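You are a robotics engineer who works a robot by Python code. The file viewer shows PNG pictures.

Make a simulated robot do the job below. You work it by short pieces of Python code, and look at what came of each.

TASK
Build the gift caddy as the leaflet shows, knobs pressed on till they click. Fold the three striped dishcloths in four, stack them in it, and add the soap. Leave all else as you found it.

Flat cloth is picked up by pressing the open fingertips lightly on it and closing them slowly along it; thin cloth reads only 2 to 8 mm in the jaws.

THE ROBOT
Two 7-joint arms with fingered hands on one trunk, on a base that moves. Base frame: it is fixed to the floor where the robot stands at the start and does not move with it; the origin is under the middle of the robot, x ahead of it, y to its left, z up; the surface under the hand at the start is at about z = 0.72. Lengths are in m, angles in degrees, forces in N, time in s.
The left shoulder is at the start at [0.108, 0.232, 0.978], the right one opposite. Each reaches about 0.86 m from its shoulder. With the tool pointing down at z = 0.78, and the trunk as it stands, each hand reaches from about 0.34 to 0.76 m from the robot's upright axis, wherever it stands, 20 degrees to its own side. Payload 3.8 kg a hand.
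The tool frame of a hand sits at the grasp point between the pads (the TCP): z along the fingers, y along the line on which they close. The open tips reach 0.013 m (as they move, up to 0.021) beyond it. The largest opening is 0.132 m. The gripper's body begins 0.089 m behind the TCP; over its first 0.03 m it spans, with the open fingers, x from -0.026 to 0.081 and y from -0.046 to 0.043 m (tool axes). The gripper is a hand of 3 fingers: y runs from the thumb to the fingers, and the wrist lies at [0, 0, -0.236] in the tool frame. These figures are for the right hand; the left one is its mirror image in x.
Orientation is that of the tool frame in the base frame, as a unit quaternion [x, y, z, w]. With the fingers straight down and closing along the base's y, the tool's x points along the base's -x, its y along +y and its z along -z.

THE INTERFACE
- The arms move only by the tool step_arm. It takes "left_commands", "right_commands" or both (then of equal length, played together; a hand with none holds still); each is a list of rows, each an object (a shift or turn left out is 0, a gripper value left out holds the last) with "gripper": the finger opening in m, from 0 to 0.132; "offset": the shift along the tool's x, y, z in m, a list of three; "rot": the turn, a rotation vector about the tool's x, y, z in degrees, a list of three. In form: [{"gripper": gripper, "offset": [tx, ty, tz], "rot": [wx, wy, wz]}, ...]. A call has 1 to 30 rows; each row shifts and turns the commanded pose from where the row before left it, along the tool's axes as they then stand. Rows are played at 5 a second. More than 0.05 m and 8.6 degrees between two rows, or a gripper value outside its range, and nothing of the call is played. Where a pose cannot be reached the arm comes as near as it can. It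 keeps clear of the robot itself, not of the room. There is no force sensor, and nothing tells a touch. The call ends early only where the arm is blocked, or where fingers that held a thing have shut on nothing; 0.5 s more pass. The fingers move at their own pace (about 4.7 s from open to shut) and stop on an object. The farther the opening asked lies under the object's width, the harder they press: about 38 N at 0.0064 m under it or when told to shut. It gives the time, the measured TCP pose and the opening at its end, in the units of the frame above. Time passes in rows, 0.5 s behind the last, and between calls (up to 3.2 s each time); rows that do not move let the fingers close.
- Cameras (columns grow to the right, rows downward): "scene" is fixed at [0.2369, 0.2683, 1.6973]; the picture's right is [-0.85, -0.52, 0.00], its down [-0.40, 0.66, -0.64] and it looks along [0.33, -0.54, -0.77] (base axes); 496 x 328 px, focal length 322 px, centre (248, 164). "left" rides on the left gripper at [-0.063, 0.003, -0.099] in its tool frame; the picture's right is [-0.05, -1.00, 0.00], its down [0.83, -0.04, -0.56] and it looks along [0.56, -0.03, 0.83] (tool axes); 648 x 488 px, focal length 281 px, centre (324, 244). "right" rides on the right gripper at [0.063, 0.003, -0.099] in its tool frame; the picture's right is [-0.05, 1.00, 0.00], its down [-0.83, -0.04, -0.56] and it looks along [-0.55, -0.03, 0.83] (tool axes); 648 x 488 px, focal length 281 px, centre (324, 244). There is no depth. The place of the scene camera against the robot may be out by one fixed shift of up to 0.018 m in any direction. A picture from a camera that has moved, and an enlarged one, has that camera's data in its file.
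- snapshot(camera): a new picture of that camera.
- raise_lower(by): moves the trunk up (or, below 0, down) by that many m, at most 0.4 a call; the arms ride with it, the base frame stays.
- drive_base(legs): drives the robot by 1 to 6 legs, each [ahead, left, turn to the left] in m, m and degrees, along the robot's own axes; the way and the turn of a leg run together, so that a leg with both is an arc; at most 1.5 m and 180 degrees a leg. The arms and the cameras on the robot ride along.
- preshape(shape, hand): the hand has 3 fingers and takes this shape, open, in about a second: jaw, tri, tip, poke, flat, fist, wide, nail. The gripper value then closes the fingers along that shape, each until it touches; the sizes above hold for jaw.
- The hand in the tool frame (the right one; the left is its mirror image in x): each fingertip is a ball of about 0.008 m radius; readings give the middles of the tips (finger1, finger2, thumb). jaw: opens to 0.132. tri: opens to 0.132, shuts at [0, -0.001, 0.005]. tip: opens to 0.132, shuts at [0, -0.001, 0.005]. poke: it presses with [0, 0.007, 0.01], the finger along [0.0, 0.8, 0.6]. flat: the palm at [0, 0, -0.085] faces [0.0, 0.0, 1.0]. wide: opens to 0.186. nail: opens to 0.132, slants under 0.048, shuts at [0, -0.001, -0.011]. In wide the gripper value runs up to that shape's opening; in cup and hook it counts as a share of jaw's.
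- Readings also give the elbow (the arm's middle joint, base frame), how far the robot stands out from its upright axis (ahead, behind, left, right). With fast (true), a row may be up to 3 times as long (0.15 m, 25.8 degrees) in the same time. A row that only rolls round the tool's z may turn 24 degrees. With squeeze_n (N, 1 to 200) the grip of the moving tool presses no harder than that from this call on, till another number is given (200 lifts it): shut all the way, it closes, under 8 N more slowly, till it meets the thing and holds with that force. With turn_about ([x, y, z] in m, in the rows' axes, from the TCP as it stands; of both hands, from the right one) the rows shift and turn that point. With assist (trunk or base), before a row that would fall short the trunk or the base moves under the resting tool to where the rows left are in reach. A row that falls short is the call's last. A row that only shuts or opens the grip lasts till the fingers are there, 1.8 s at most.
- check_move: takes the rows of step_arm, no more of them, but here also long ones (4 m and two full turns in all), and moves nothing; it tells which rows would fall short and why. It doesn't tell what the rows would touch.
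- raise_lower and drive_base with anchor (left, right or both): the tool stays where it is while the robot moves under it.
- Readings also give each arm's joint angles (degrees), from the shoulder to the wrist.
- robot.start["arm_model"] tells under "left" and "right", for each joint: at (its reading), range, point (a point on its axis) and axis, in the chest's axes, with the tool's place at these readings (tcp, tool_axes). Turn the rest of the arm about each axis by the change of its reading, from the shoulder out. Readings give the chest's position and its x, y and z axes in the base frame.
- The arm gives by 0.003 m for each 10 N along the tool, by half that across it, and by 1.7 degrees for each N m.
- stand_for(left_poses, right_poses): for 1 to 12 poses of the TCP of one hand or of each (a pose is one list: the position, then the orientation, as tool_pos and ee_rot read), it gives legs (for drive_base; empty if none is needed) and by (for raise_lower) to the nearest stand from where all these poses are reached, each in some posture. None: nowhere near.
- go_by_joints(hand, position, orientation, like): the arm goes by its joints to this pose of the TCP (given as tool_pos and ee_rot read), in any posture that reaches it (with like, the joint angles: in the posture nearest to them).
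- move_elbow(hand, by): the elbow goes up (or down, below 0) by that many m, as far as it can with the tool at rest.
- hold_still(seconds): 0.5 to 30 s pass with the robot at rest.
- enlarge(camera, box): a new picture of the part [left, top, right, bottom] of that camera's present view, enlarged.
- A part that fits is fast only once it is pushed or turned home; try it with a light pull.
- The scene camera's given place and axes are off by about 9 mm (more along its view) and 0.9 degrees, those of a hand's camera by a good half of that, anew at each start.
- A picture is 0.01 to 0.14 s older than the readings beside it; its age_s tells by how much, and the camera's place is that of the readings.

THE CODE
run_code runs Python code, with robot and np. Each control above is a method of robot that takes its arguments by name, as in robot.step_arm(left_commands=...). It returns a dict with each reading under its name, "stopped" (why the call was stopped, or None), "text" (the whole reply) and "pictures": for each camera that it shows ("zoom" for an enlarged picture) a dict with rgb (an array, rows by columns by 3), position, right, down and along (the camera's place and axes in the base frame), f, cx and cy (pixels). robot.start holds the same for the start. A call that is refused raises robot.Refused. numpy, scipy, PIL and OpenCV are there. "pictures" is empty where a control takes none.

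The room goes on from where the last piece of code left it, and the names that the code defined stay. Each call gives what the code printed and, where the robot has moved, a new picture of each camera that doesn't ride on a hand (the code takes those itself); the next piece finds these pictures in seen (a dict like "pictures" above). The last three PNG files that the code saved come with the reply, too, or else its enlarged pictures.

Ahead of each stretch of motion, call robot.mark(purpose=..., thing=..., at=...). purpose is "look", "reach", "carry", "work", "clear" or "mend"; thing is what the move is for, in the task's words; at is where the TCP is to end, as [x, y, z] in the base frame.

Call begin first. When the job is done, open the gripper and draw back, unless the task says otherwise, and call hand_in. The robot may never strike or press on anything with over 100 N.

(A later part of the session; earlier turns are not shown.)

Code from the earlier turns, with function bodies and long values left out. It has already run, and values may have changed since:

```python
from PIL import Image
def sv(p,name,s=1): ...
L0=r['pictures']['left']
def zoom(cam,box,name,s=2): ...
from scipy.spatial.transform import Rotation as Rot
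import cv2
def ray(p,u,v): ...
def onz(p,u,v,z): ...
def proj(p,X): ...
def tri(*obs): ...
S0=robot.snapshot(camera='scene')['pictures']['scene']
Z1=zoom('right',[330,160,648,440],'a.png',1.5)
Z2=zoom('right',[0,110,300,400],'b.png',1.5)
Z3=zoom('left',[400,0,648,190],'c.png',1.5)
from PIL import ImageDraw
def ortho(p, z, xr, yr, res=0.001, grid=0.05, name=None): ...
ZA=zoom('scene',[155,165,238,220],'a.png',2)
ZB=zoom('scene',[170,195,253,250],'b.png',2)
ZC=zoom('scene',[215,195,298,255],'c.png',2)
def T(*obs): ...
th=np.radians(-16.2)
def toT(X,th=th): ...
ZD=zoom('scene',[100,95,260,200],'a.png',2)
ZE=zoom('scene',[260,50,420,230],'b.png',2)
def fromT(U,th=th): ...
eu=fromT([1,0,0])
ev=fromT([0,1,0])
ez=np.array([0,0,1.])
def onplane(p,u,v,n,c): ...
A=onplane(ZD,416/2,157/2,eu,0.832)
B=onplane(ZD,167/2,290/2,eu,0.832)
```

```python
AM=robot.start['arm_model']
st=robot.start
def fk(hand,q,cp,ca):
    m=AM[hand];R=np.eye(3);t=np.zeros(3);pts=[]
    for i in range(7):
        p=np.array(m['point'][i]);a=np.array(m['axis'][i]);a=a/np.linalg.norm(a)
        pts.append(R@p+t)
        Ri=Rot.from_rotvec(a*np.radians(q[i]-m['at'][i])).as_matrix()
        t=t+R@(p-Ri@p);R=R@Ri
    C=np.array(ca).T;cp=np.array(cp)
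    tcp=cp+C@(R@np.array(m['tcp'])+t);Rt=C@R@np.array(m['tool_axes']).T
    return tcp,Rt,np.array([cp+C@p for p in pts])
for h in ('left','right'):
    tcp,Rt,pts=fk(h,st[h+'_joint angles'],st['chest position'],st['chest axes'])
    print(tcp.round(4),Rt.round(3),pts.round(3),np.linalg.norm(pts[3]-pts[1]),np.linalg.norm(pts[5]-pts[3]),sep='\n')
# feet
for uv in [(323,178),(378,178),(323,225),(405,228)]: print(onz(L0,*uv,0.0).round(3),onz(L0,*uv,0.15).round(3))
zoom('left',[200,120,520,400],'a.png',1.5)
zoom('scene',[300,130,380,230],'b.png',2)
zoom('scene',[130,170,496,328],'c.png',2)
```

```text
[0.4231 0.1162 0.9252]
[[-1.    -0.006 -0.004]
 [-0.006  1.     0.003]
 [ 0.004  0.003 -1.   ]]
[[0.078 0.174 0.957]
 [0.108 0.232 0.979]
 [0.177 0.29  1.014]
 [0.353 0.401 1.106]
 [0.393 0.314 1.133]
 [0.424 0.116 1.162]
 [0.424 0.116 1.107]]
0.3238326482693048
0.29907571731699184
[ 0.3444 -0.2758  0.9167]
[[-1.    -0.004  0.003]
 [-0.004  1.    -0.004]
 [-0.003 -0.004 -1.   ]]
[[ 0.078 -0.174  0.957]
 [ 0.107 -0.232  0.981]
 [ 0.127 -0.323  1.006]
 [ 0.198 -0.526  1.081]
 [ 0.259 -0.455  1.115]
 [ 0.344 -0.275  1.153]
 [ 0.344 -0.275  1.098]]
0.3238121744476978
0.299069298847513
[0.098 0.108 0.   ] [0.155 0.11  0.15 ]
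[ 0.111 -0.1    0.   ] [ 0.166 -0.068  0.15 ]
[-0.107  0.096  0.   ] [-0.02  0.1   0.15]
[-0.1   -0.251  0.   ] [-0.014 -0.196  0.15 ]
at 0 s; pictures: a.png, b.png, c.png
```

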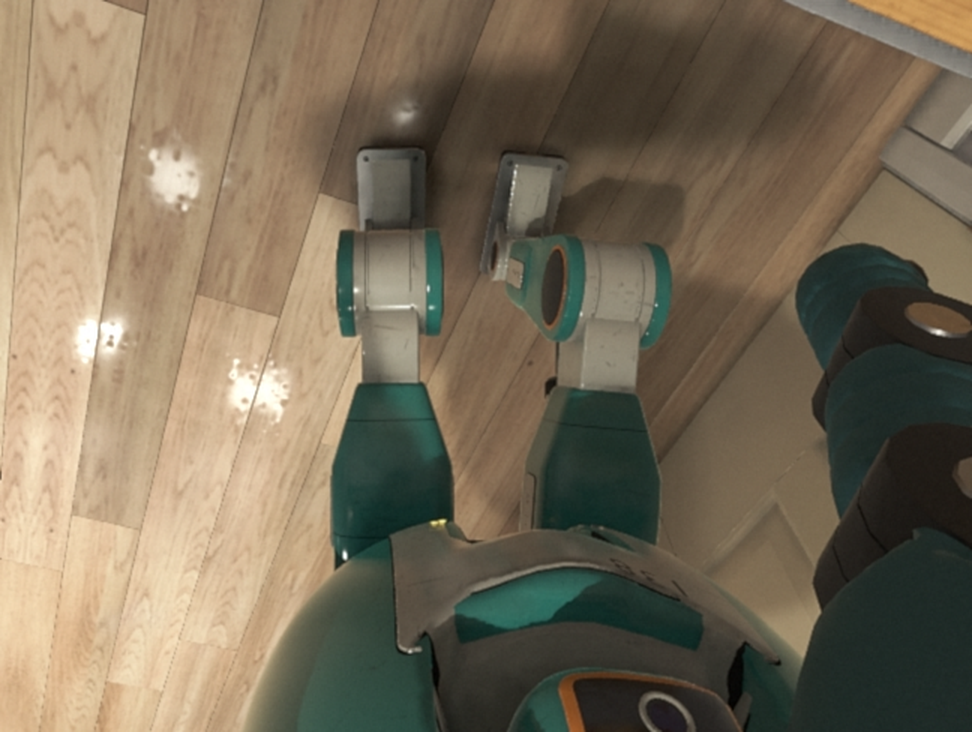

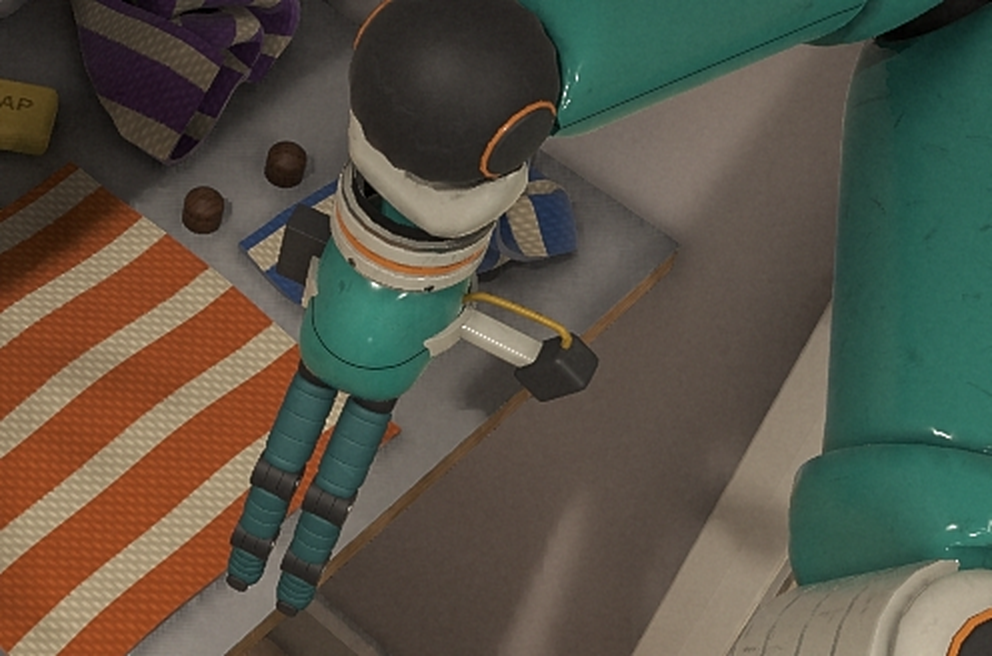

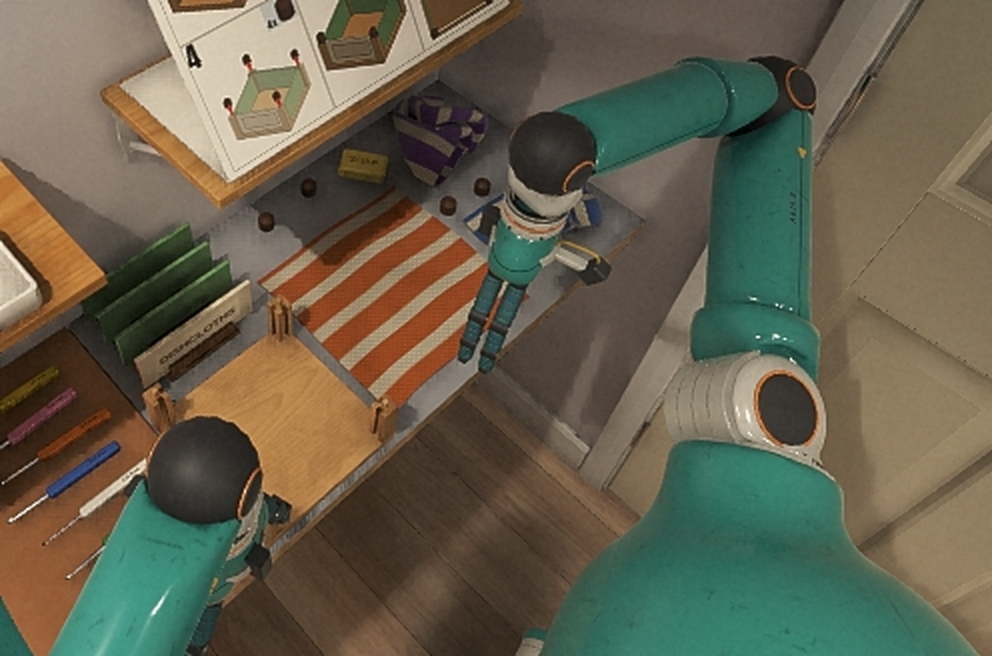

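```python
from scipy.optimize import least_squares
def RT(yaw,tiltu=0,tiltv=0):
    """tool orientation in base frame. yaw: direction of tool x in the table frame (deg from +u, about z); tool z down;
    then tiltu: tip leans toward +u (wrist toward robot); tiltv: tip leans toward +v"""
    x=Rot.from_euler('z',yaw,degrees=True).apply([1,0,0]);z=np.array([0,0,-1.]);y=np.cross(z,x)
    R=np.stack([x,y,z],1)
    R=Rot.from_euler('x',tiltv,degrees=True).as_matrix()@Rot.from_euler('y',-tiltu,degrees=True).as_matrix()@R
    return Rot.from_euler('z',th).as_matrix()@R
def chest_at(ub,vb,hd,cp0=np.array([0.0611,0,0.9683]),ca0=np.array(st['chest axes'])):
    Rz=Rot.from_euler('z',th+np.radians(hd)).as_matrix()
    return fromT([ub,vb,0])+Rz@cp0,(Rz@ca0.T).T
def swivel(hand,pts):
    s,e,w=pts[1],pts[3],pts[5];n=(w-s)/np.linalg.norm(w-s)
    up=ez-n*n[2];up/=np.linalg.norm(up);out=np.cross(up,n)*(1 if hand=='left' else -1)
    d=e-s;return np.degrees(np.arctan2(d@out,d@up))  # 0 up, 90 out, 180 down
def ik(hand,P,R,sw,cp,ca,q0):
    rg=np.array(AM[hand]['range'])
    def f(q):
        t,Rt,pts=fk(hand,q,cp,ca)
        return np.r_[(t-P)*100,Rot.from_matrix(Rt@R.T).as_rotvec()*20,((swivel(hand,pts)-sw+180)%360-180)*0.02]
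    s=least_squares(f,np.clip(q0,rg[:,0]+1,rg[:,1]-1),bounds=(rg[:,0],rg[:,1]),max_nfev=60)
    return s.x,np.linalg.norm(s.fun[:6]),s.fun[6]/0.02
BOX=dict(shelfR=([0.623,-0.43,1.04],[0.84,0.028,1.054]),shelfL=([0.623,0.158,1.04],[0.84,0.9,1.054]),
  leaflet=([0.63,-0.41,1.05],[0.84,0.008,1.4]),tray=([0.64,0.195,1.05],[0.80,0.6,1.11]),
  wall=([0.831,-2,0],[1.0,2,2.5]),wallR=([-1,-0.8,0],[1,-0.555,2.5]),frame=([0.24,-0.6,0],[0.335,-0.535,2.1]),table=([0.426,-0.56,0.69],[0.84,1.0,0.72]))
def boxd(P,b):
    d=np.maximum(np.array(b[0])-P,P-np.array(b[1]));return np.linalg.norm(np.maximum(d,0),axis=-1)+np.minimum(d.max(-1),0)
def seg(a,b,r0,r1,n=10):
    t=np.linspace(0,1,n)[:,None];return np.c_[a+(b-a)*t,r0+(r1-r0)*t]
def handsph(hand,t,Rt):
    sx=1 if hand=='right' else -1;L=lambda *p:t+Rt@np.array(p)
    return dict(wrist=seg(L(0,0,-0.236),L(0,0,-0.15),0.038,0.038,5),
      palm=np.r_[seg(L(0,-0.018,-0.105),L(0,0.018,-0.105),0.028,0.028,3),seg(L(0,-0.012,-0.135),L(0,0.012,-0.135),0.03,0.03,3)],
      cam=seg(L(sx*0.03,0,-0.115),L(sx*0.066,0.003,-0.105),0.01,0.021,3))
def clear(hand,q,cp,ca):
    t,Rt,p=fk(hand,q,cp,ca)
    S=dict(upper=seg(p[1],p[3],0.055,0.048),fore=seg(p[3],p[5],0.042,0.032,16),**handsph(hand,t,Rt))
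    for k,s in S.items(): S[k]=np.c_[toT(s[:,:3]),s[:,3]]
    out=[]
    for k,s in S.items():
        for bn,b in BOX.items(): out.append((round(float((boxd(s[:,:3],b)-s[:,3]).min()),3),k,bn))
    for v in (0.018,0.168):
        B=seg(np.array([0.83,v,0.95]),np.array([0.68,v,1.04]),0.008,0.008,14)
        for k,s in S.items(): out.append((round(float((np.linalg.norm(s[:,None,:3]-B[None,:,:3],axis=-1)-s[:,3:4]-0.008).min()),3),k,'strut%.2f'%v))
    return sorted(out)
for h in ('left','right'):
    q=st[h+'_joint angles'];print(h,swivel(h,fk(h,q,st['chest position'],st['chest axes'])[2]),clear(h,q,st['chest position'],st['chest axes'])[:3])
poses=dict(r1=([0.722,0.093,0.787],RT(-90)),r2=([0.763,0.093,0.787],RT(-90)),r3=([0.805,0.093,0.787],RT(-90,18)),up1=([0.71,0.093,0.875],RT(-90)),back=([0.633,0.093,0.787],RT(-90)),
  ls=([0.497,0.145,0.875],RT(0)),rs=([0.497,-0.042,0.787],RT(0)),fr=([0.447,0.093,0.875],RT(-90)))
for (ub,vb,hd) in [(0.08,-0.05,0),(0.08,-0.15,0),(0.05,0,-15)]:
  cp,ca=chest_at(ub,vb,hd);print('stand',ub,vb,hd)
  for sw in (20,45,70):
    q=np.array(st['left_joint angles'])
    for n,(U,R) in poses.items():
        q,e,es=ik('left',fromT(U),R,sw,cp,ca,q)
        print(' ',sw,n,q.round(0),round(e,2),round(es),clear('left',q,cp,ca)[:2])
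```

```text
9, 'fore', 'strut0.17')]
  20 up1 [ 165.   40. -147.   68.  -27.   71.   25.] 0.0 6 [(0.01, 'cam', 'strut0.17'), (0.027, 'wrist', 'shelfL')]
  20 back [ 167.   46. -147.   96.  -38.   52.   39.] 0.01 9 [(0.014, 'fore', 'shelfL'), (0.029, 'wrist', 'shelfL')]
  20 ls [ 170.   81. -118.  125.  -60.   79.  155.] 0.05 46 [(0.088, 'wrist', 'shelfL'), (0.099, 'palm', 'shelfL')]
  20 rs [ 170.   38. -127.  114.  -49.   48.  166.] 0.01 15 [(0.089, 'wrist', 'shelfR'), (0.095, 'fore', 'shelfR')]
  20 fr [ 170.   75. -111.  132.  -57.   75.   78.] 0.04 43 [(0.149, 'palm', 'shelfL'), (0.149, 'palm', 'shelfR')]
  45 r1 [ 149.   47. -126.   69.  -49.   69.   36.] 0.0 0 [(-0.029, 'fore', 'shelfL'), (0.0, 'fore', 'strut0.17')]
  45 r2 [ 143.   40. -124.   52.  -47.   75.   28.] 0.0 0 [(-0.034, 'fore', 'shelfL'), (-0.007, 'fore', 'strut0.17')]
  45 r3 [ 147.   45. -126.   66.  -61.   55.   40.] 0.0 0 [(-0.03, 'fore', 'shelfL'), (-0.003, 'fore', 'strut0.17')]
  45 up1 [ 158.   48. -127.   68.  -45.   78.   34.] 0.0 0 [(0.01, 'cam', 'strut0.17'), (0.02, 'fore', 'tray')]
  45 back [ 159.   55. -131.   96.  -54.   61.   50.] 0.0 0 [(0.005, 'fore', 'shelfL'), (0.029, 'wrist', 'shelfL')]
  45 ls [ 170.   82. -118.  125.  -60.   79.  155.] 0.02 21 [(0.088, 'wrist', 'shelfL'), (0.099, 'palm', 'shelfL')]
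  45 rs [ 164.   42. -120.  114.  -56.   54.  172.] 0.01 -2 [(0.089, 'wrist', 'shelfR'), (0.095, 'fore', 'shelfR')]
  45 fr [ 170.   75. -111.  132.  -57.   75.   78.] 0.02 18 [(0.149, 'palm', 'shelfL'), (0.149, 'palm', 'shelfR')]
  70 r1 [135.  52. -97.  70. -71.  82.  44.] 0.0 0 [(-0.031, 'fore', 'shelfL'), (-0.009, 'fore', 'strut0.17')]
  70 r2 [133.  44. -97.  52. -70.  85.  34.] 0.0 0 [(-0.028, 'fore', 'shelfL'), (-0.014, 'fore', 'strut0.17')]
  70 r3 [133.  50. -97.  66. -84.  69.  45.] 0.0 0 [(-0.023, 'fore', 'shelfL'), (-0.007, 'fore', 'strut0.17')]
  70 up1 [144.  53. -98.  68. -66.  90.  43.] 0.0 0 [(0.002, 'fore', 'tray'), (0.01, 'cam', 'strut0.17')]
  70 back [138.  63. -98.  97. -73.  79.  59.] 0.0 0 [(-0.003, 'fore', 'shelfL'), (0.029, 'wrist', 'shelfL')]
  70 ls [ 163.   83. -110.  125.  -62.   82.  157.] 0.0 0 [(0.089, 'wrist', 'shelfL'), (0.1, 'palm', 'shelfL')]
  70 rs [ 164.   42. -119.  114.  -57.   55.  172.] 0.1 -26 [(0.088, 'wrist', 'shelfR'), (0.094, 'fore', 'shelfR')]
  70 fr [158.  77. -97. 133. -60.  81.  82.] 0.0 0 [(0.149, 'palm', 'shelfL'), (0.149, 'palm', 'shelfR')]
stand 0.08 -0.15 0
  20 r1 [ 156.   51. -147.   71.  -35.   63.   19.] 0.01 11 [(0.003, 'fore', 'shelfL'), (0.019, 'fore', 'strut0.17')]
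  20 r2 [ 149.   45. -147.   55.  -29.   69.   12.] 0.0 7 [(0.006, 'fore', 'shelfL'), (0.018, 'fore', 'strut0.17')]
  20 r3 [ 154.   49. -147.   68.  -42.   46.   22.] 0.01 10 [(0.002, 'fore', 'shelfL'), (0.013, 'palm', 'wall')]
  20 up1 [ 165.   53. -147.   70.  -35.   73.   19.] 0.01 14 [(0.01, 'cam', 'strut0.17'), (0.027, 'wrist', 'shelfL')]
  20 back [ 166.   63. -147.   98.  -49.   57.   35.] 0.02 20 [(0.018, 'fore', 'shelfL'), (0.029, 'wrist', 'shelfL')]
  20 ls [ 170.   99. -119.  124.  -66.   90.  142.] 0.07 59 [(0.088, 'wrist', 'shelfL'), (0.099, 'palm', 'shelfL')]
  20 rs [ 170.   56. -132.  125.  -60.   52.  164.] 0.03 23 [(0.089, 'wrist', 'shelfR'), (0.095, 'fore', 'shelfR')]
  20 fr [ 170.   96. -114.  135.  -62.   87.   66.] 0.07 58 [(0.148, 'palm', 'shelfR'), (0.149, 'palm', 'shelfL')]
  45 r1 [ 150.   57. -132.   72.  -49.   69.   26.] 0.0 0 [(-0.012, 'fore', 'shelfL'), (0.013, 'fore', 'strut0.17')]
  45 r2 [ 144.   51. -128.   55.  -47.   74.   20.] 0.0 0 [(-0.011, 'fore', 'shelfL'), (0.007, 'fore', 'strut0.17')]
  45 r3 [ 147.   56. -131.   68.  -59.   53.   30.] 0.0 0 [(-0.013, 'fore', 'shelfL'), (0.009, 'fore', 'strut0.17')]
  45 up1 [ 160.   58. -135.   71.  -45.   77.   24.] 0.0 0 [(0.01, 'cam', 'strut0.17'), (0.027, 'wrist', 'shelfL')]
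  45 back [ 163.   66. -141.   98.  -54.   60.   38.] 0.0 0 [(0.016, 'fore', 'shelfL'), (0.029, 'wrist', 'shelfL')]
  45 ls [ 170.   99. -119.  124.  -66.   90.  142.] 0.04 34 [(0.088, 'wrist', 'shelfL'), (0.099, 'palm', 'shelfL')]
  45 rs [ 168.   58. -130.  125.  -61.   53.  165.] 0.0 0 [(0.089, 'wrist', 'shelfR'), (0.095, 'fore', 'shelfR')]
  45 fr [ 170.   96. -113.  135.  -62.   87.   66.] 0.04 33 [(0.149, 'palm', 'shelfL'), (0.149, 'palm', 'shelfR')]
  70 r1 [134.  63. -99.  72. -71.  82.  34.] 0.0 0 [(-0.026, 'fore', 'shelfL'), (0.004, 'fore', 'strut0.17')]
  70 r2 [132.  55. -98.  55. -70.  85.  26.] 0.0 0 [(-0.023, 'fore', 'shelfL'), (-0.001, 'fore', 'strut0.17')]
  70 r3 [132.  62. -99.  69. -82.  67.  36.] 0.0 0 [(-0.018, 'fore', 'shelfL'), (0.004, 'fore', 'strut0.17')]
  70 up1 [ 144.   65. -103.   71.  -66.   90.   33.] 0.0 0 [(0.01, 'cam', 'strut0.17'), (0.021, 'fore', 'shelfL')]
  70 back [ 139.   76. -103.   99.  -73.   78.   48.] 0.0 0 [(0.009, 'fore', 'shelfL'), (0.029, 'wrist', 'shelfL')]
  70 ls [ 170.   99. -119.  124.  -66.   90.  142.] 0.01 10 [(0.089, 'wrist', 'shelfL'), (0.099, 'palm', 'shelfL')]
  70 rs [ 153.   65. -110.  125.  -70.   67.  172.] 0.05 -9 [(0.089, 'wrist', 'shelfR'), (0.094, 'fore', 'shelfR')]
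  70 fr [ 170.   96. -113.  135.  -62.   87.   66.] 0.01 8 [(0.149, 'palm', 'shelfL'), (0.149, 'palm', 'shelfR')]
stand 0.05 0 -15
  20 r1 [ 158.   56. -147.   77.  -39.   62.   36.] 0.01 14 [(-0.017, 'fore', 'shelfL'), (0.002, 'fore', 'strut0.17')]
  20 r2 [ 152.   51. -147.   62.  -33.   67.   28.] 0.01 10 [(-0.019, 'fore', 'shelfL'), (-0.004, 'fore', 'strut0.17')]
  20 r3 [ 156.   54. -147.   74.  -52.   47.   42.] 0.01 13 [(-0.023, 'fore', 'shelfL'), (-0.002, 'fore', 'strut0.17')]
  20 up1 [ 167.   57. -147.   76.  -38.   72.   35.] 0.01 17 [(0.01, 'cam', 'strut0.17'), (0.022, 'fore', 'tray')]
  20 back [ 168.   64. -147.  102.  -51.   56.   53.] 0.02 21 [(0.003, 'fore', 'shelfL'), (0.029, 'wrist', 'shelfL')]
  20 ls [ 170.   95. -117.  130.  -64.   87.  166.] 0.07 57 [(0.088, 'wrist', 'shelfL'), (0.099, 'palm', 'shelfL')]
  20 rs [ 170.   48. -134.  116.  -51.   49.  172.] 0.33 17 [(0.085, 'wrist', 'shelfR'), (0.091, 'fore', 'shelfR')]
  20 fr [ 170.   86. -112.  136.  -59.   81.   89.] 0.06 50 [(0.149, 'palm', 'shelfL'), (0.149, 'palm', 'shelfR')]
  45 r1 [ 153.   61. -135.   77.  -50.   67.   41.] 0.0 0 [(-0.027, 'fore', 'shelfL'), (-0.006, 'fore', 'strut0.17')]
  45 r2 [ 146.   57. -131.   63.  -48.   72.   34.] 0.0 0 [(-0.032, 'fore', 'shelfL'), (-0.016, 'fore', 'strut0.17')]
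  45 r3 [ 150.   60. -133.   74.  -65.   54.   47.] 0.0 0 [(-0.036, 'fore', 'shelfL'), (-0.011, 'fore', 'strut0.17')]
  45 up1 [ 164.   61. -138.   76.  -45.   75.   39.] 0.0 0 [(0.01, 'cam', 'strut0.17'), (0.013, 'fore', 'tray')]
  45 back [ 165.   67. -142.  102.  -55.   59.   55.] 0.0 0 [(0.0, 'fore', 'shelfL'), (0.029, 'wrist', 'shelfL')]
  45 ls [ 170.   96. -117.  130.  -64.   87.  166.] 0.04 32 [(0.089, 'wrist', 'shelfL'), (0.099, 'palm', 'shelfL')]
  45 rs [ 170.   48. -134.  116.  -51.   50.  172.] 0.33 -8 [(0.085, 'wrist', 'shelfR'), (0.091, 'fore', 'shelfR')]
  45 fr [ 170.   87. -112.  136.  -59.   81.   89.] 0.03 25 [(0.149, 'palm', 'shelfL'), (0.149, 'palm', 'shelfR')]
  70 r1 [ 134.   68. -100.   78.  -71.   81.   50.] 0.0 0 [(-0.037, 'fore', 'shelfL'), (-0.017, 'fore', 'strut0.17')]
  70 r2 [132.  62. -99.  63. -70.  84.  42.] 0.0 0 [(-0.033, 'fore', 'shelfL'), (-0.028, 'fore', 'strut0.17')]
  70 r3 [ 132.   67. -100.   75.  -86.   69.   52.] 0.0 0 [(-0.027, 'fore', 'shelfL'), (-0.017, 'fore', 'strut0.17')]
  70 up1 [ 146.   69. -104.   76.  -65.   89.   49.] 0.0 0 [(-0.011, 'fore', 'tray'), (0.01, 'cam', 'strut0.17')]
  70 back [ 140.   78. -104.  103.  -73.   78.   65.] 0.0 0 [(-0.009, 'fore', 'shelfL'), (0.025, 'fore', 'tray')]
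  70 ls [ 170.   96. -117.  130.  -64.   87.  166.] 0.01 7 [(0.089, 'wrist', 'shelfL'), (0.1, 'palm', 'shelfL')]
  70 rs [ 170.   48. -134.  116.  -51.   50.  172.] 0.33 -33 [(0.085, 'wrist', 'shelfR'), (0.091, 'fore', 'shelfR')]
  70 fr [ 170.   87. -112.  136.  -59.   81.   89.] 0.0 0 [(0.149, 'palm', 'shelfL'), (0.149, 'palm', 'shelfR')]
at 0 s; pictures: none, as the robot has not moved
```

```python
for h in ('left','right'):
    q=st[h+'_joint angles'];print(h,swivel(h,fk(h,q,st['chest position'],st['chest axes'])[2]),clear(h,q,st['chest position'],st['chest axes'])[:3])
poses=dict(r1=([0.722,0.093,0.787],RT(90)),r2=([0.763,0.093,0.787],RT(90)),r3=([0.805,0.093,0.787],RT(90,18)),up1=([0.70,0.093,0.875],RT(90)),back=([0.633,0.093,0.787],RT(90)),
  ls=([0.497,0.145,0.875],RT(180)),rs=([0.497,-0.042,0.787],RT(180)),fr=([0.447,0.093,0.875],RT(90)))
for (ub,vb,hd) in [(0.08,0.45,0),(0.08,0.55,0),(0.08,0.4,-20),(0.08,0.5,-20),(0.1,0.55,-20),(0.05,0.35,0)]:
  cp,ca=chest_at(ub,vb,hd);print('stand',ub,vb,hd)
  for sw in (45,75,100):
    q=np.array(st['right_joint angles']);o=[]
    for n,(U,R) in poses.items():
        q,e,es=ik('right',fromT(U),R,sw,cp,ca,q)
        c=[x for x in clear('right',q,cp,ca) if x[1] in('fore','upper')][0]
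        o.append('%s:%.3f%s%s'%(n,c[0],c[2][-1],'!' if e>0.1 else ''))
    print(' ',sw,*o)
```

```text
left 83.03421847058128 [(0.166, 'cam', 'shelfL'), (0.183, 'cam', 'tray'), (0.211, 'wrist', 'shelfL')]
right 90.35903011316869 [(0.037, 'upper', 'frame'), (0.043, 'fore', 'frame'), (0.057, 'upper', 'wallR')]
stand 0.08 0.45 0
  45 r1:0.016R r2:0.025R r3:0.016R up1:0.041t back:0.025R ls:0.106L rs:0.095R fr:0.164L
  75 r1:0.003R r2:0.014R r3:0.007R up1:0.028t back:0.022R ls:0.107L rs:0.095R fr:0.164L
  100 r1:0.015R r2:0.023R r3:0.022R up1:0.011R back:0.025R ls:0.107L rs:0.095R fr:0.164L
stand 0.08 0.55 0
  45 r1:0.017L r2:-0.009L r3:0.013L up1:0.049L back:0.032R ls:0.107L rs:0.095R fr:0.164L
  75 r1:0.029L r2:0.001L r3:0.029L up1:0.046L back:0.031R ls:0.107L rs:0.095R fr:0.164L
  100 r1:0.0347 r2:0.008L r3:0.0347 up1:0.037R back:0.032R ls:0.107L rs:0.095R fr:0.164L
stand 0.08 0.4 -20
  45 r1:0.027L r2:0.025L! r3:0.031L! up1:0.045R back:0.026R ls:0.107L rs:0.095R fr:0.164L
  75 r1:0.027L r2:0.025L! r3:0.032L! up1:0.038R back:0.023R ls:0.107L rs:0.095R fr:0.164L
  100 r1:0.027L r2:0.025L! r3:0.032L! up1:0.033R back:0.025R ls:0.107L rs:0.095R fr:0.164L
stand 0.08 0.5 -20
  45 r1:0.012L! r2:0.008L! r3:0.019L! up1:0.023L! back:0.033R ls:0.107L rs:0.095R fr:0.164L
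  75 r1:0.012L! r2:0.008L! r3:0.019L! up1:0.023L! back:0.031R ls:0.107L rs:0.095R fr:0.164L
  100 r1:0.012L! r2:0.008L! r3:0.019L! up1:0.023L! back:0.032R ls:0.107L rs:0.095R fr:0.164L
stand 0.1 0.55 -20
  45 r1:0.004L! r2:-0.001L! r3:0.012L! up1:0.016L! back:0.034L ls:0.107L rs:0.095R fr:0.164L
  75 r1:0.004L! r2:-0.001L! r3:0.012L! up1:0.016L! back:0.033R ls:0.107L rs:0.095R fr:0.164L
  100 r1:0.004L! r2:-0.001L! r3:0.012L! up1:0.016L! back:0.033R ls:0.107L rs:0.095R fr:0.164L
stand 0.05 0.35 0
  45 r1:-0.000R r2:0.011R r3:0.001R up1:0.027t back:0.020R ls:0.107L rs:0.094R fr:0.164L
  75 r1:-0.010R r2:0.006R r3:-0.003R up1:0.014t back:0.014R ls:0.107L rs:0.095R fr:0.164L
  100 r1:0.005R r2:0.014R r3:0.014R up1:0.001R back:0.018R ls:0.107L rs:0.095R fr:0.164L
at 0 s; pictures: none, as the robot has not moved
```

```python
def orthoT(p,z,ur,vr,res=0.001,grid=0.05,name=None,marks=()):
    us=np.arange(ur[1],ur[0],-res); vs=np.arange(vr[1],vr[0],-res)
    U,V=np.meshgrid(us,vs,indexing='ij')
    P=fromT(np.stack([U,V,np.full_like(U,z)],-1))
    uv=proj(p,P.reshape(-1,3)).reshape(U.shape+(2,)).astype(np.float32)
    im=cv2.remap(p['rgb'],uv[...,0]-0.5,uv[...,1]-0.5,cv2.INTER_CUBIC)
    I=Image.fromarray(im);d=ImageDraw.Draw(I,'RGBA')
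    if grid:
        for x in np.arange(np.ceil(ur[0]/grid)*grid,ur[1],grid):
            r=(ur[1]-x)/res; d.line([(0,r),(I.width,r)],fill=(0,255,255,60)); d.text((2,r),'%.3f'%x,fill=(255,255,0,255))
        for y in np.arange(np.ceil(vr[0]/grid)*grid,vr[1],grid):
            c=(vr[1]-y)/res; d.line([(c,0),(c,I.height)],fill=(0,255,255,60)); d.text((c+2,2),'%.3f'%y,fill=(255,255,0,255))
    for m in marks:
        r=(ur[1]-m[0])/res;c=(vr[1]-m[1])/res;d.ellipse([c-3,r-3,c+3,r+3],outline=(255,0,255,255))
    if name: I.save(name)
    return I
orthoT(S0,0.72,(0.3,0.9),(-0.2,0.9),name='a.png')
for (ub,vb,hd) in [(0.10,0.50,0),(0.10,0.47,-5),(0.09,0.45,-8),(0.11,0.50,-5),(0.085,0.49,0)]:
  cp,ca=chest_at(ub,vb,hd);print('stand',ub,vb,hd)
  for sw in (50,80,110):
    q=np.array(st['right_joint angles']);o=[]
    for n,(U,R) in poses.items():
        q,e,es=ik('right',fromT(U),R,sw,cp,ca,q)
        c=[x for x in clear('right',q,cp,ca) if x[1] in('fore','upper')][0]
        o.append('%s:%.3f%s%s(%d,%d)'%(n,c[0],c[2][-1],'!' if e>0.1 else '',q[3],q[6]))
    print(' ',sw,*o)
```

```text
stand 0.1 0.5 0
  50 r1:0.022R(68,9) r2:0.026L(51,3) r3:0.022R(65,9) up1:0.045t(70,8) back:0.028R(94,20) ls:0.107L(120,-64) rs:0.095R(103,-91) fr:0.164L(125,14)
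  80 r1:0.012R(69,16) r2:0.022R(52,9) r3:0.016R(65,16) up1:0.031R(71,17) back:0.026R(95,26) ls:0.107L(121,-48) rs:0.095R(104,-82) fr:0.164L(127,29)
  110 r1:0.028R(68,16) r2:0.0312(51,8) r3:0.0322(65,14) up1:0.014R(70,18) back:0.030R(93,27) ls:0.107L(121,-39) rs:0.095R(101,-79) fr:0.164L(122,41)
stand 0.1 0.47 -5
  50 r1:0.016R(65,12) r2:0.026R(46,5) r3:0.016R(61,13) up1:0.041t(67,11) back:0.026R(92,22) ls:0.107L(122,-42) rs:0.095R(104,-84) fr:0.164L(124,22)
  80 r1:0.007R(65,19) r2:0.020R(46,10) r3:0.012R(62,18) up1:0.027R(68,20) back:0.023R(93,31) ls:0.107L(122,-42) rs:0.095R(107,-75) fr:0.164L(126,38)
  110 r1:0.024R(65,19) r2:0.0292(46,10) r3:0.0302(61,16) up1:0.010R(67,21) back:0.028R(92,32) ls:0.107L(121,-32) rs:0.095R(104,-72) fr:0.164L(124,49)
stand 0.09 0.45 -8
  50 r1:0.016R(58,12) r2:0.026L(34,2) r3:0.017R(54,12) up1:0.040t(61,12) back:0.025R(88,23) ls:0.107L(119,-42) rs:0.095R(105,-72) fr:0.164L(126,44)
  80 r1:0.009R(58,18) r2:0.029R(34,6) r3:0.015R(54,17) up1:0.027R(61,19) back:0.022R(89,32) ls:0.107L(119,-38) rs:0.095R(106,-71) fr:0.164L(126,44)
  110 r1:0.024R(58,18) r2:0.0332(33,6) r3:0.0312(53,15) up1:0.012R(61,20) back:0.027R(88,32) ls:0.107L(118,-30) rs:0.095R(104,-69) fr:0.164L(124,53)
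stand 0.11 0.5 -5
  50 r1:0.022R(65,9) r2:0.024L(47,2) r3:0.022R(62,9) up1:0.045t(67,8) back:0.029R(92,18) ls:0.107L(122,-46) rs:0.095R(101,-90) fr:0.164L(123,16)
  80 r1:0.013R(66,16) r2:0.025R(47,8) r3:0.017R(62,15) up1:0.031R(68,17) back:0.026R(93,27) ls:0.107L(122,-46) rs:0.095R(104,-81) fr:0.164L(126,32)
  110 r1:0.028R(65,16) r2:0.0322(47,7) r3:0.0322(62,13) up1:0.015R(67,18) back:0.030R(92,28) ls:0.107L(120,-38) rs:0.095R(101,-78) fr:0.164L(122,42)
stand 0.085 0.49 0
  50 r1:0.022R(64,8) r2:0.023L(45,2) r3:0.023R(60,9) up1:0.045t(66,8) back:0.028R(91,19) ls:0.107L(122,-45) rs:0.095R(102,-89) fr:0.164L(123,16)
  80 r1:0.014R(64,16) r2:0.027R(45,7) r3:0.018R(61,15) up1:0.031R(67,16) back:0.026R(92,27) ls:0.107L(122,-45) rs:0.095R(103,-80) fr:0.164L(125,32)
  110 r1:0.029R(64,15) r2:0.0332(45,6) r3:0.0322(60,13) up1:0.016R(66,17) back:0.030R(91,27) ls:0.107L(119,-38) rs:0.095R(100,-78) fr:0.164L(121,43)
at 0 s; pictures: a.png
```

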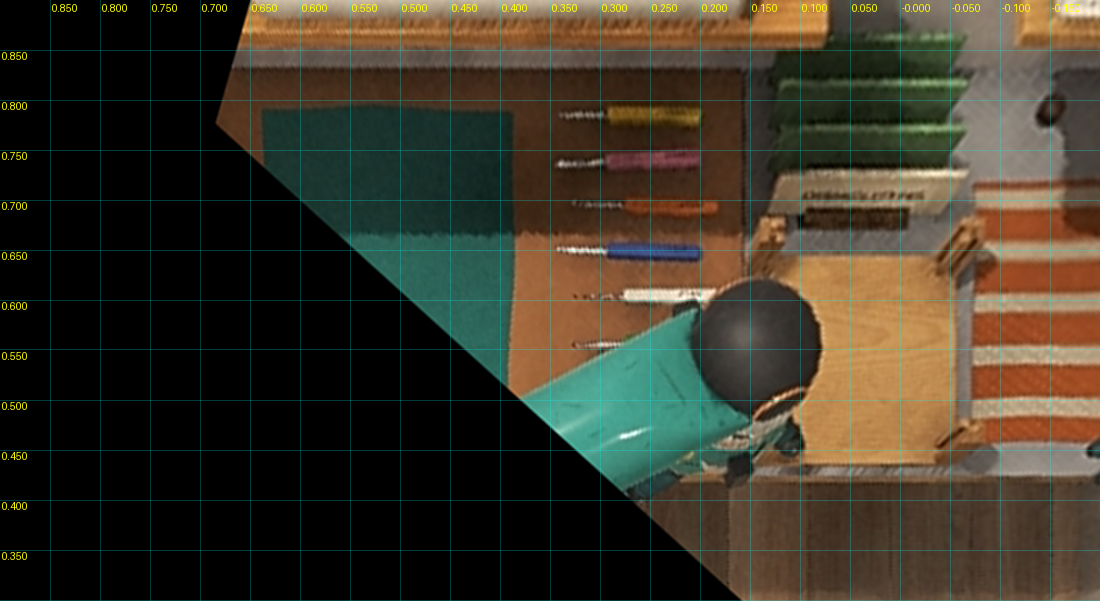

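```python
LOG=[]
cur=dict(robot.start)
def upd(r):
    global cur
    for k,v in r.items():
        if k not in('pictures','text'): cur[k]=v
    LOG.append(dict(cur))
    if r.get('stopped'): print('STOPPED:',r['stopped'])
    return r
def snap(cam,name=None,s=1):
    p=robot.snapshot(camera=cam)['pictures'][cam]
    if name: sv(p,name,s)
    return p
robot.mark(purpose='reach',thing='green panel',at=fromT([0.45,0.24,0.917]).tolist())
d=fromT([0.02,0.28,0])
r=upd(robot.drive_base(legs=[[d[0],d[1],0]]));print(r['text'])
L1=snap('left','l.png');R1=snap('right','r.png',1.5)
```

```text
time: 3.0
left_tool_pos: [0.5224, 0.3791, 0.9246]
left_ee_rot: [-0.002, 1.0, 0.003, -0.002]
left_width: 0.1319
left_shape: jaw
left_fingertips: [[-0.0121, 0.0742, 0.0049], [0.0116, 0.0738, 0.0052], [-0.0003, -0.0754, 0.0039]]
left_joint angles: [142.5, 68.3, -73.5, 115.0, -61.6, 98.3, -8.5]
left_elbow: [0.454, 0.6642, 1.106]
right_tool_pos: [0.4422, -0.0135, 0.9163]
right_ee_rot: [0.0, 1.0, -0.003, 0.001]
right_width: 0.1319
right_shape: jaw
right_fingertips: [[0.0122, 0.0736, 0.0048], [-0.012, 0.0738, 0.0047], [0.0005, -0.0747, 0.004]]
right_joint angles: [149.3, 104.4, -80.3, 134.3, 123.8, -101.0, -25.6]
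right_elbow: [0.2949, -0.262, 1.0808]
trunk travel left (down, up): [-0.264, 0.218]
robot x, y, heading: [0.0986, 0.2643, -0.1]
stands out: [0.51, 0.3, 0.46, 0.59]
chest position: [0.16, 0.2638, 0.9683]
chest axes: [[0.8235, -0.0034, -0.5672], [0.0043, 1.0, 0.0002], [0.5672, -0.0027, 0.8235]]
at 3 s; pictures: scene, l.png, r.png
```

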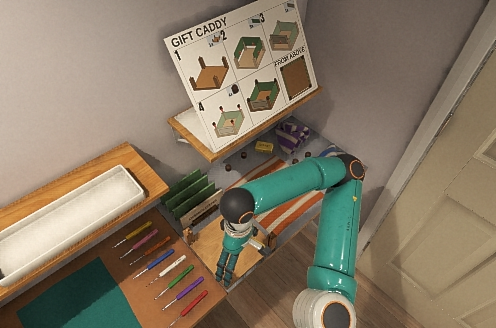

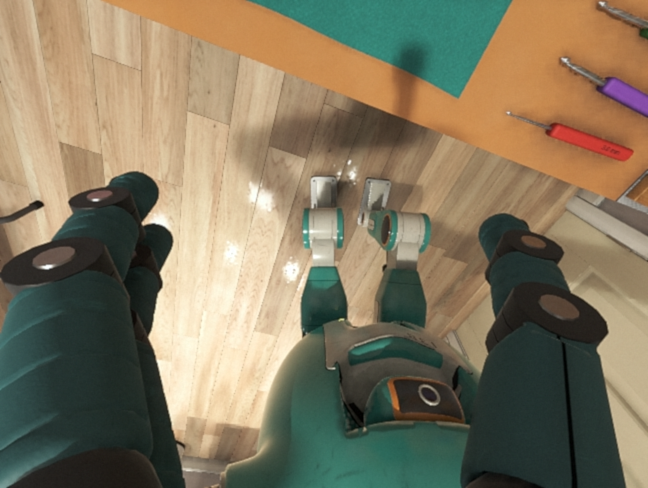

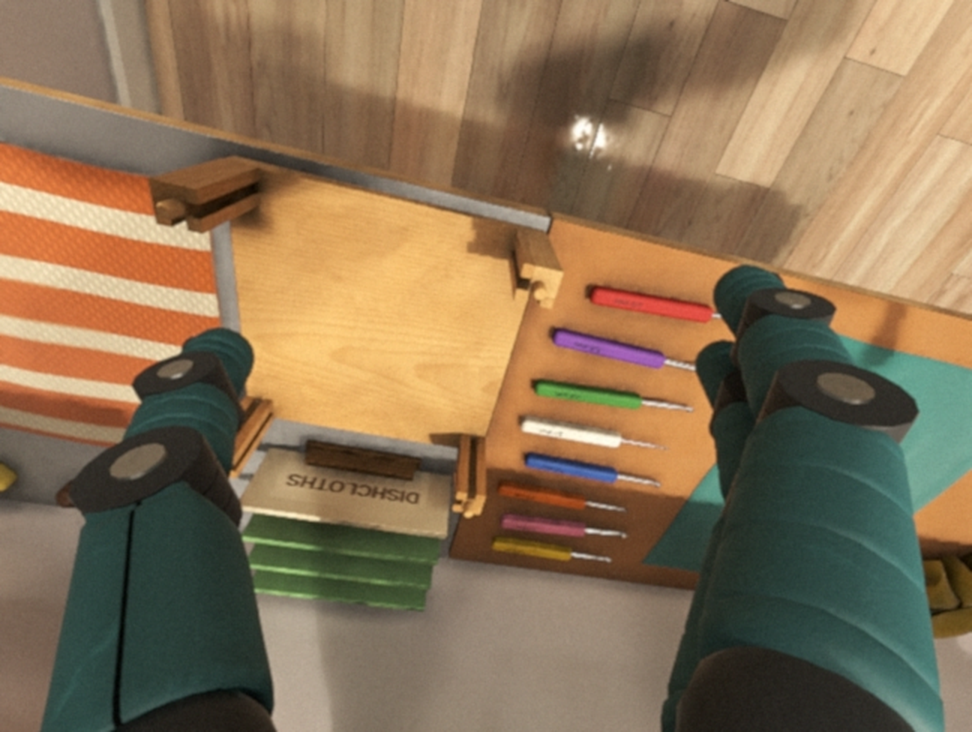

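```python
def leg_to(u,v,hd):
    x,y,h=cur['robot x, y, heading'];g=fromT([u,v,0]);dh=np.degrees(th)+hd-h
    a=np.radians(h+dh/2);d=g[:2]-[x,y];k=1/np.sinc(np.radians(dh/2)/np.pi)
    return [float(k*(np.cos(a)*d[0]+np.sin(a)*d[1])),float(k*(-np.sin(a)*d[0]+np.cos(a)*d[1])),float(dh)]
Z4=zoom('right',[80,90,400,420],'a.png',1.5)
S1=robot.enlarge(camera='scene',box=[215,110,370,215])['pictures']['zoom']
lg=leg_to(0.085,0.515,0);print(lg)
r=upd(robot.drive_base(legs=[lg]));print(r['text']);print(toT(list(cur['robot x, y, heading'][:2])+[0]),toT(cur['right_tool_pos']))
L2=snap('left','l.png');R2=snap('right','r.png',1.5)
SZ2=zoom('scene',[215,110,370,215],'a.png',2)
```

```text
[0.0964630022972001, 0.22314688052311402, -16.099999999999998]
time: 5.9
left_tool_pos: [0.6657, 0.4627, 0.9246]
left_ee_rot: [0.143, 0.99, 0.002, -0.002]
left_width: 0.1319
left_shape: jaw
left_fingertips: [[-0.0121, 0.0742, 0.0049], [0.0116, 0.0738, 0.0052], [-0.0003, -0.0754, 0.0039]]
left_joint angles: [142.5, 68.3, -73.5, 115.0, -61.6, 98.3, -8.4]
left_elbow: [0.6811, 0.755, 1.1058]
right_tool_pos: [0.4771, 0.1091, 0.9165]
right_ee_rot: [0.144, 0.99, -0.003, 0.0]
right_width: 0.1319
right_shape: jaw
right_fingertips: [[0.0122, 0.0736, 0.0048], [-0.012, 0.0738, 0.0047], [0.0005, -0.0747, 0.004]]
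right_joint angles: [149.3, 104.4, -80.3, 134.3, 123.8, -101.0, -25.6]
right_elbow: [0.265, -0.0878, 1.081]
trunk travel left (down, up): [-0.264, 0.218]
robot x, y, heading: [0.2299, 0.4712, -16.5]
stands out: [0.51, 0.3, 0.46, 0.59]
chest position: [0.2853, 0.4554, 0.9682]
chest axes: [[0.7883, -0.238, -0.5675], [0.2888, 0.9574, -0.0003], [0.5434, -0.1637, 0.8234]]
[0.0893 0.5166 0.    ] [0.4277 0.2379 0.9165]
at 6 s; pictures: scene, l.png, r.png, a.png
```

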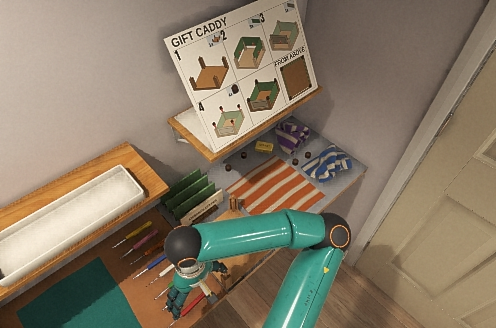

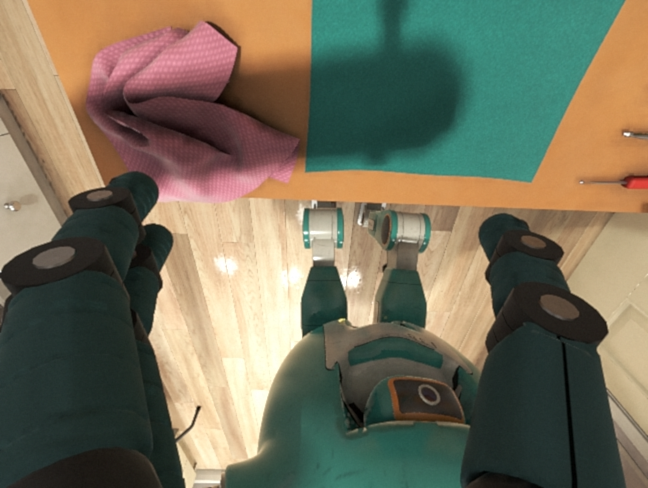

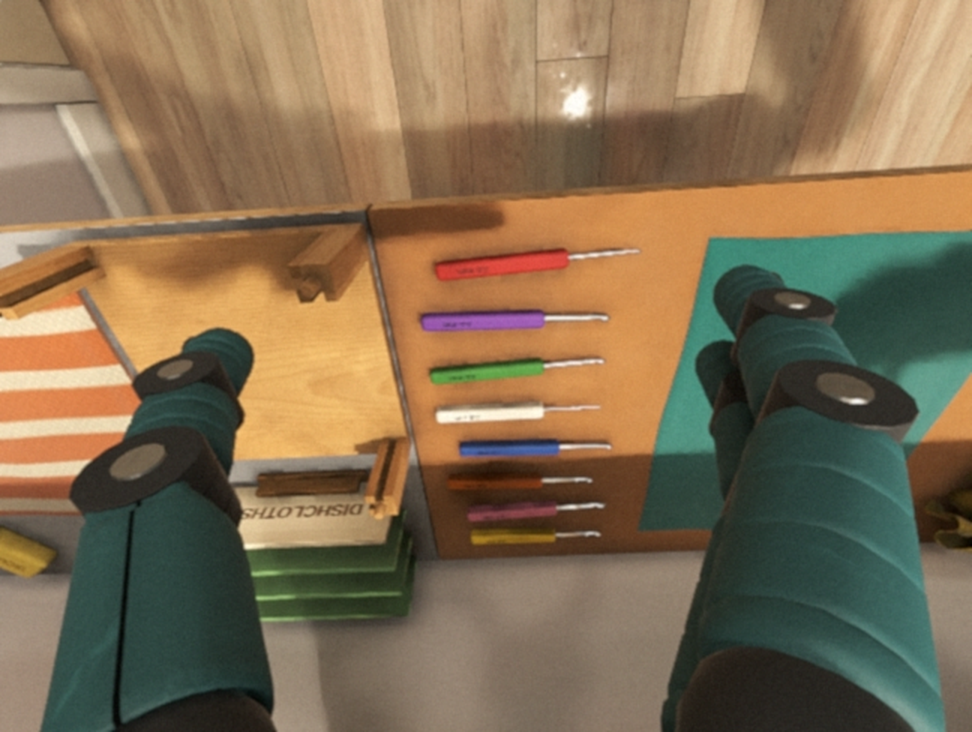

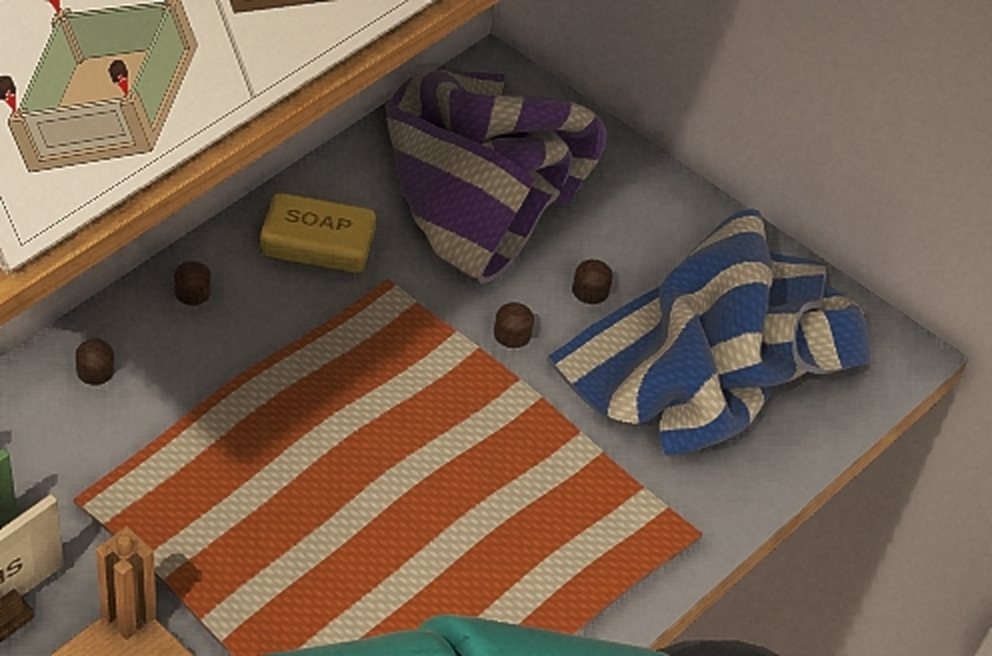

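```python
from scipy.spatial.transform import Slerp
def pose(h): return np.array(cur[h+'_tool_pos']),Rot.from_quat(cur[h+'_ee_rot']).as_matrix()
def path(P0,R0,wps,step=0.035,astep=7.5):
    """wps: list of (P,R,grip or None[,step]) base frame -> list of (P,R,g)"""
    out=[];P,R=P0,R0
    for w in wps:
        P1,R1,g=np.array(w[0],float),w[1],w[2];s=w[3] if len(w)>3 else step
        if R1 is None:R1=R
        rv=Rot.from_matrix(R.T@R1).as_rotvec()
        n=int(max(1,np.ceil(np.linalg.norm(P1-P)/s-1e-9),np.ceil(np.degrees(np.linalg.norm(rv))/astep-1e-9)))
        for i in range(1,n+1): out.append((P+(P1-P)*i/n,R@Rot.from_rotvec(rv*i/n).as_matrix(),g))
        P,R=P1,R1
    return out
def torows(P0,R0,pts):
    rows=[];P,R=P0,R0
    for P1,R1,g in pts:
        row=dict(offset=(R.T@(P1-P)).tolist(),rot=Rot.from_matrix(R.T@R1).as_rotvec(degrees=True).tolist())
        if g is not None: row['gripper']=float(g)
        rows.append(row);P,R=P1,R1
    return rows
def state(h):
    P,R=pose(h);q=cur[h+'_joint angles'];cp,ca=cur['chest position'],cur['chest axes']
    Rt=Rot.from_euler('z',-th).as_matrix()@R
    print('t=%.1f'%cur['time'],h,'T',toT(P),'x',Rt[:,0].round(3),'z',Rt[:,2].round(3),'w',cur[h+'_width'],'\n   q',q,'sw %.0f'%swivel(h,fk(h,q,cp,ca)[2]),'elb',toT(cur[h+'_elbow']),'chest z',cur['chest position'][2],clear(h,q,cp,ca)[:2])
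def mv(h,wps,step=0.035,astep=7.5,quiet=False,**kw):
    """wps in table coordinates"""
    P0,R0=pose(h)
    pts=path(P0,R0,[(fromT(w[0]),)+tuple(w[1:]) for w in wps],step,astep)
    rows=torows(P0,R0,pts)
    for i in range(0,len(rows),30):
        r=upd(robot.step_arm(**{h+'_commands':rows[i:i+30]},**kw))
        if r['stopped']: print(r['text']);break
    if not quiet: state(h)
    return r
def mark(p,t,U): robot.mark(purpose=p,thing=t,at=[float(x) for x in fromT(U)])
mark('reach','green panel',[0.722,0.093,0.787])
r=mv('right',[([0.53,0.093,0.895],RT(90),0.026)])
print(r['text'],r['pictures'].keys())
R3=snap('right','r.png',1.5)
```

```text
t=8.7 right T [0.5299 0.0927 0.8951] x [ 0.001  1.    -0.003] z [ 0.    -0.003 -1.   ] w 0.0255 
   q [134.9, 108.7, -82.4, 106.7, 108.4, -101.8, 28.6] sw 90 elb [ 0.2622 -0.0207  1.0619] chest z 0.9682 [(0.074, 'palm', 'shelfL'), (0.075, 'palm', 'shelfR')]
time: 8.7
left_tool_pos: [0.6656, 0.4626, 0.9248]
left_ee_rot: [0.143, 0.99, 0.003, -0.001]
left_width: 0.1319
left_shape: jaw
left_fingertips: [[-0.0121, 0.0742, 0.0049], [0.0116, 0.0738, 0.0052], [-0.0003, -0.0754, 0.0039]]
left_joint angles: [142.5, 68.3, -73.5, 115.0, -61.6, 98.3, -8.5]
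left_elbow: [0.6811, 0.755, 1.1058]
right_tool_pos: [0.5347, -0.0588, 0.8951]
right_ee_rot: [0.8, 0.6, -0.001, 0.001]
right_width: 0.0255
right_shape: jaw
right_fingertips: [[0.0121, 0.0199, 0.0047], [-0.012, 0.0202, 0.0049], [-0.0006, -0.0215, 0.0044]]
right_joint angles: [134.9, 108.7, -82.4, 106.7, 108.4, -101.8, 28.6]
right_elbow: [0.246, -0.093, 1.0619]
right joints allow a turn about the tool's z of: [140.0, -200.0]
trunk travel left (down, up): [-0.264, 0.218]
robot x, y, heading: [0.23, 0.4713, -16.5]
stands out: [0.51, 0.3, 0.46, 0.61]
chest position: [0.2853, 0.4554, 0.9682]
chest axes: [[0.7883, -0.238, -0.5673], [0.289, 0.9573, 0.0], [0.5431, -0.1639, 0.8235]] dict_keys([])
at 9 s; pictures: scene, r.png
```

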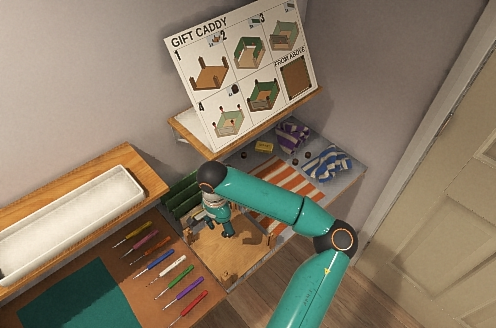

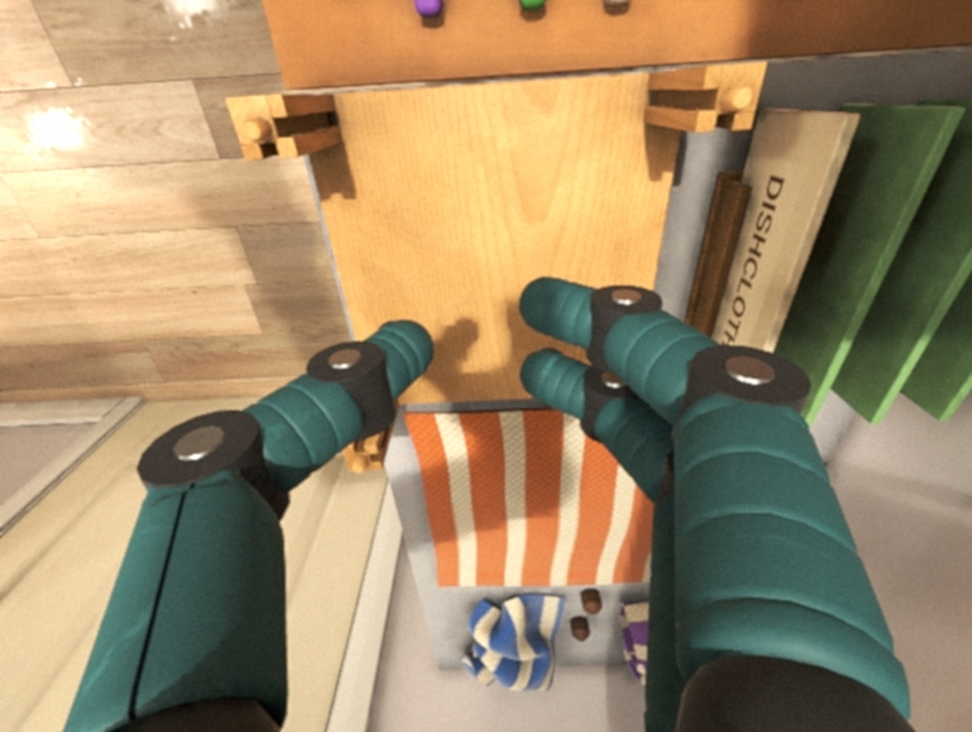

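```python
P,R=pose('right')
def intool(p,u,v,x,P,R):
    X=onplane(p,u,v,R[:,0],R[:,0]@P+x);return (R.T@(X-P)).round(4)
for n,(u,v,x) in dict(f_tip=(552,308,0.012),f2_tip=(548,376,-0.012),f_dip=(626,295,0.021),f_pip=(750,369,0.022),t_tip=(405,346,0),t_dip=(343,357,0.009),t_pip=(198,442,0.010),f_pip_out=(809,390,0.02),f_dip_out=(662,303,0.02),t_pip_out=(138,470,0.009)).items():
    print(n,intool(R3,u/1.5,v/1.5,x,P,R))
Z5=zoom('right',[135,30,255,130],'a.png',1.5)
Z6=zoom('right',[415,20,535,120],'b.png',1.5)
Z7=zoom('scene',[185,175,265,255],'c.png',2)
```

```text
f_tip [0.012  0.0177 0.003 ]
f2_tip [-0.012   0.0177  0.0058]
f_dip [ 0.021   0.0324 -0.0105]
f_pip [ 0.022   0.0432 -0.0426]
t_tip [ 0.     -0.0241  0.0069]
t_dip [ 0.009  -0.0347 -0.0124]
t_pip [ 0.01   -0.0531 -0.0418]
f_pip_out [ 0.02    0.051  -0.0461]
f_dip_out [ 0.02    0.0396 -0.0133]
t_pip_out [ 0.009  -0.061  -0.0473]
at 9 s; pictures: a.png, b.png, c.png
```

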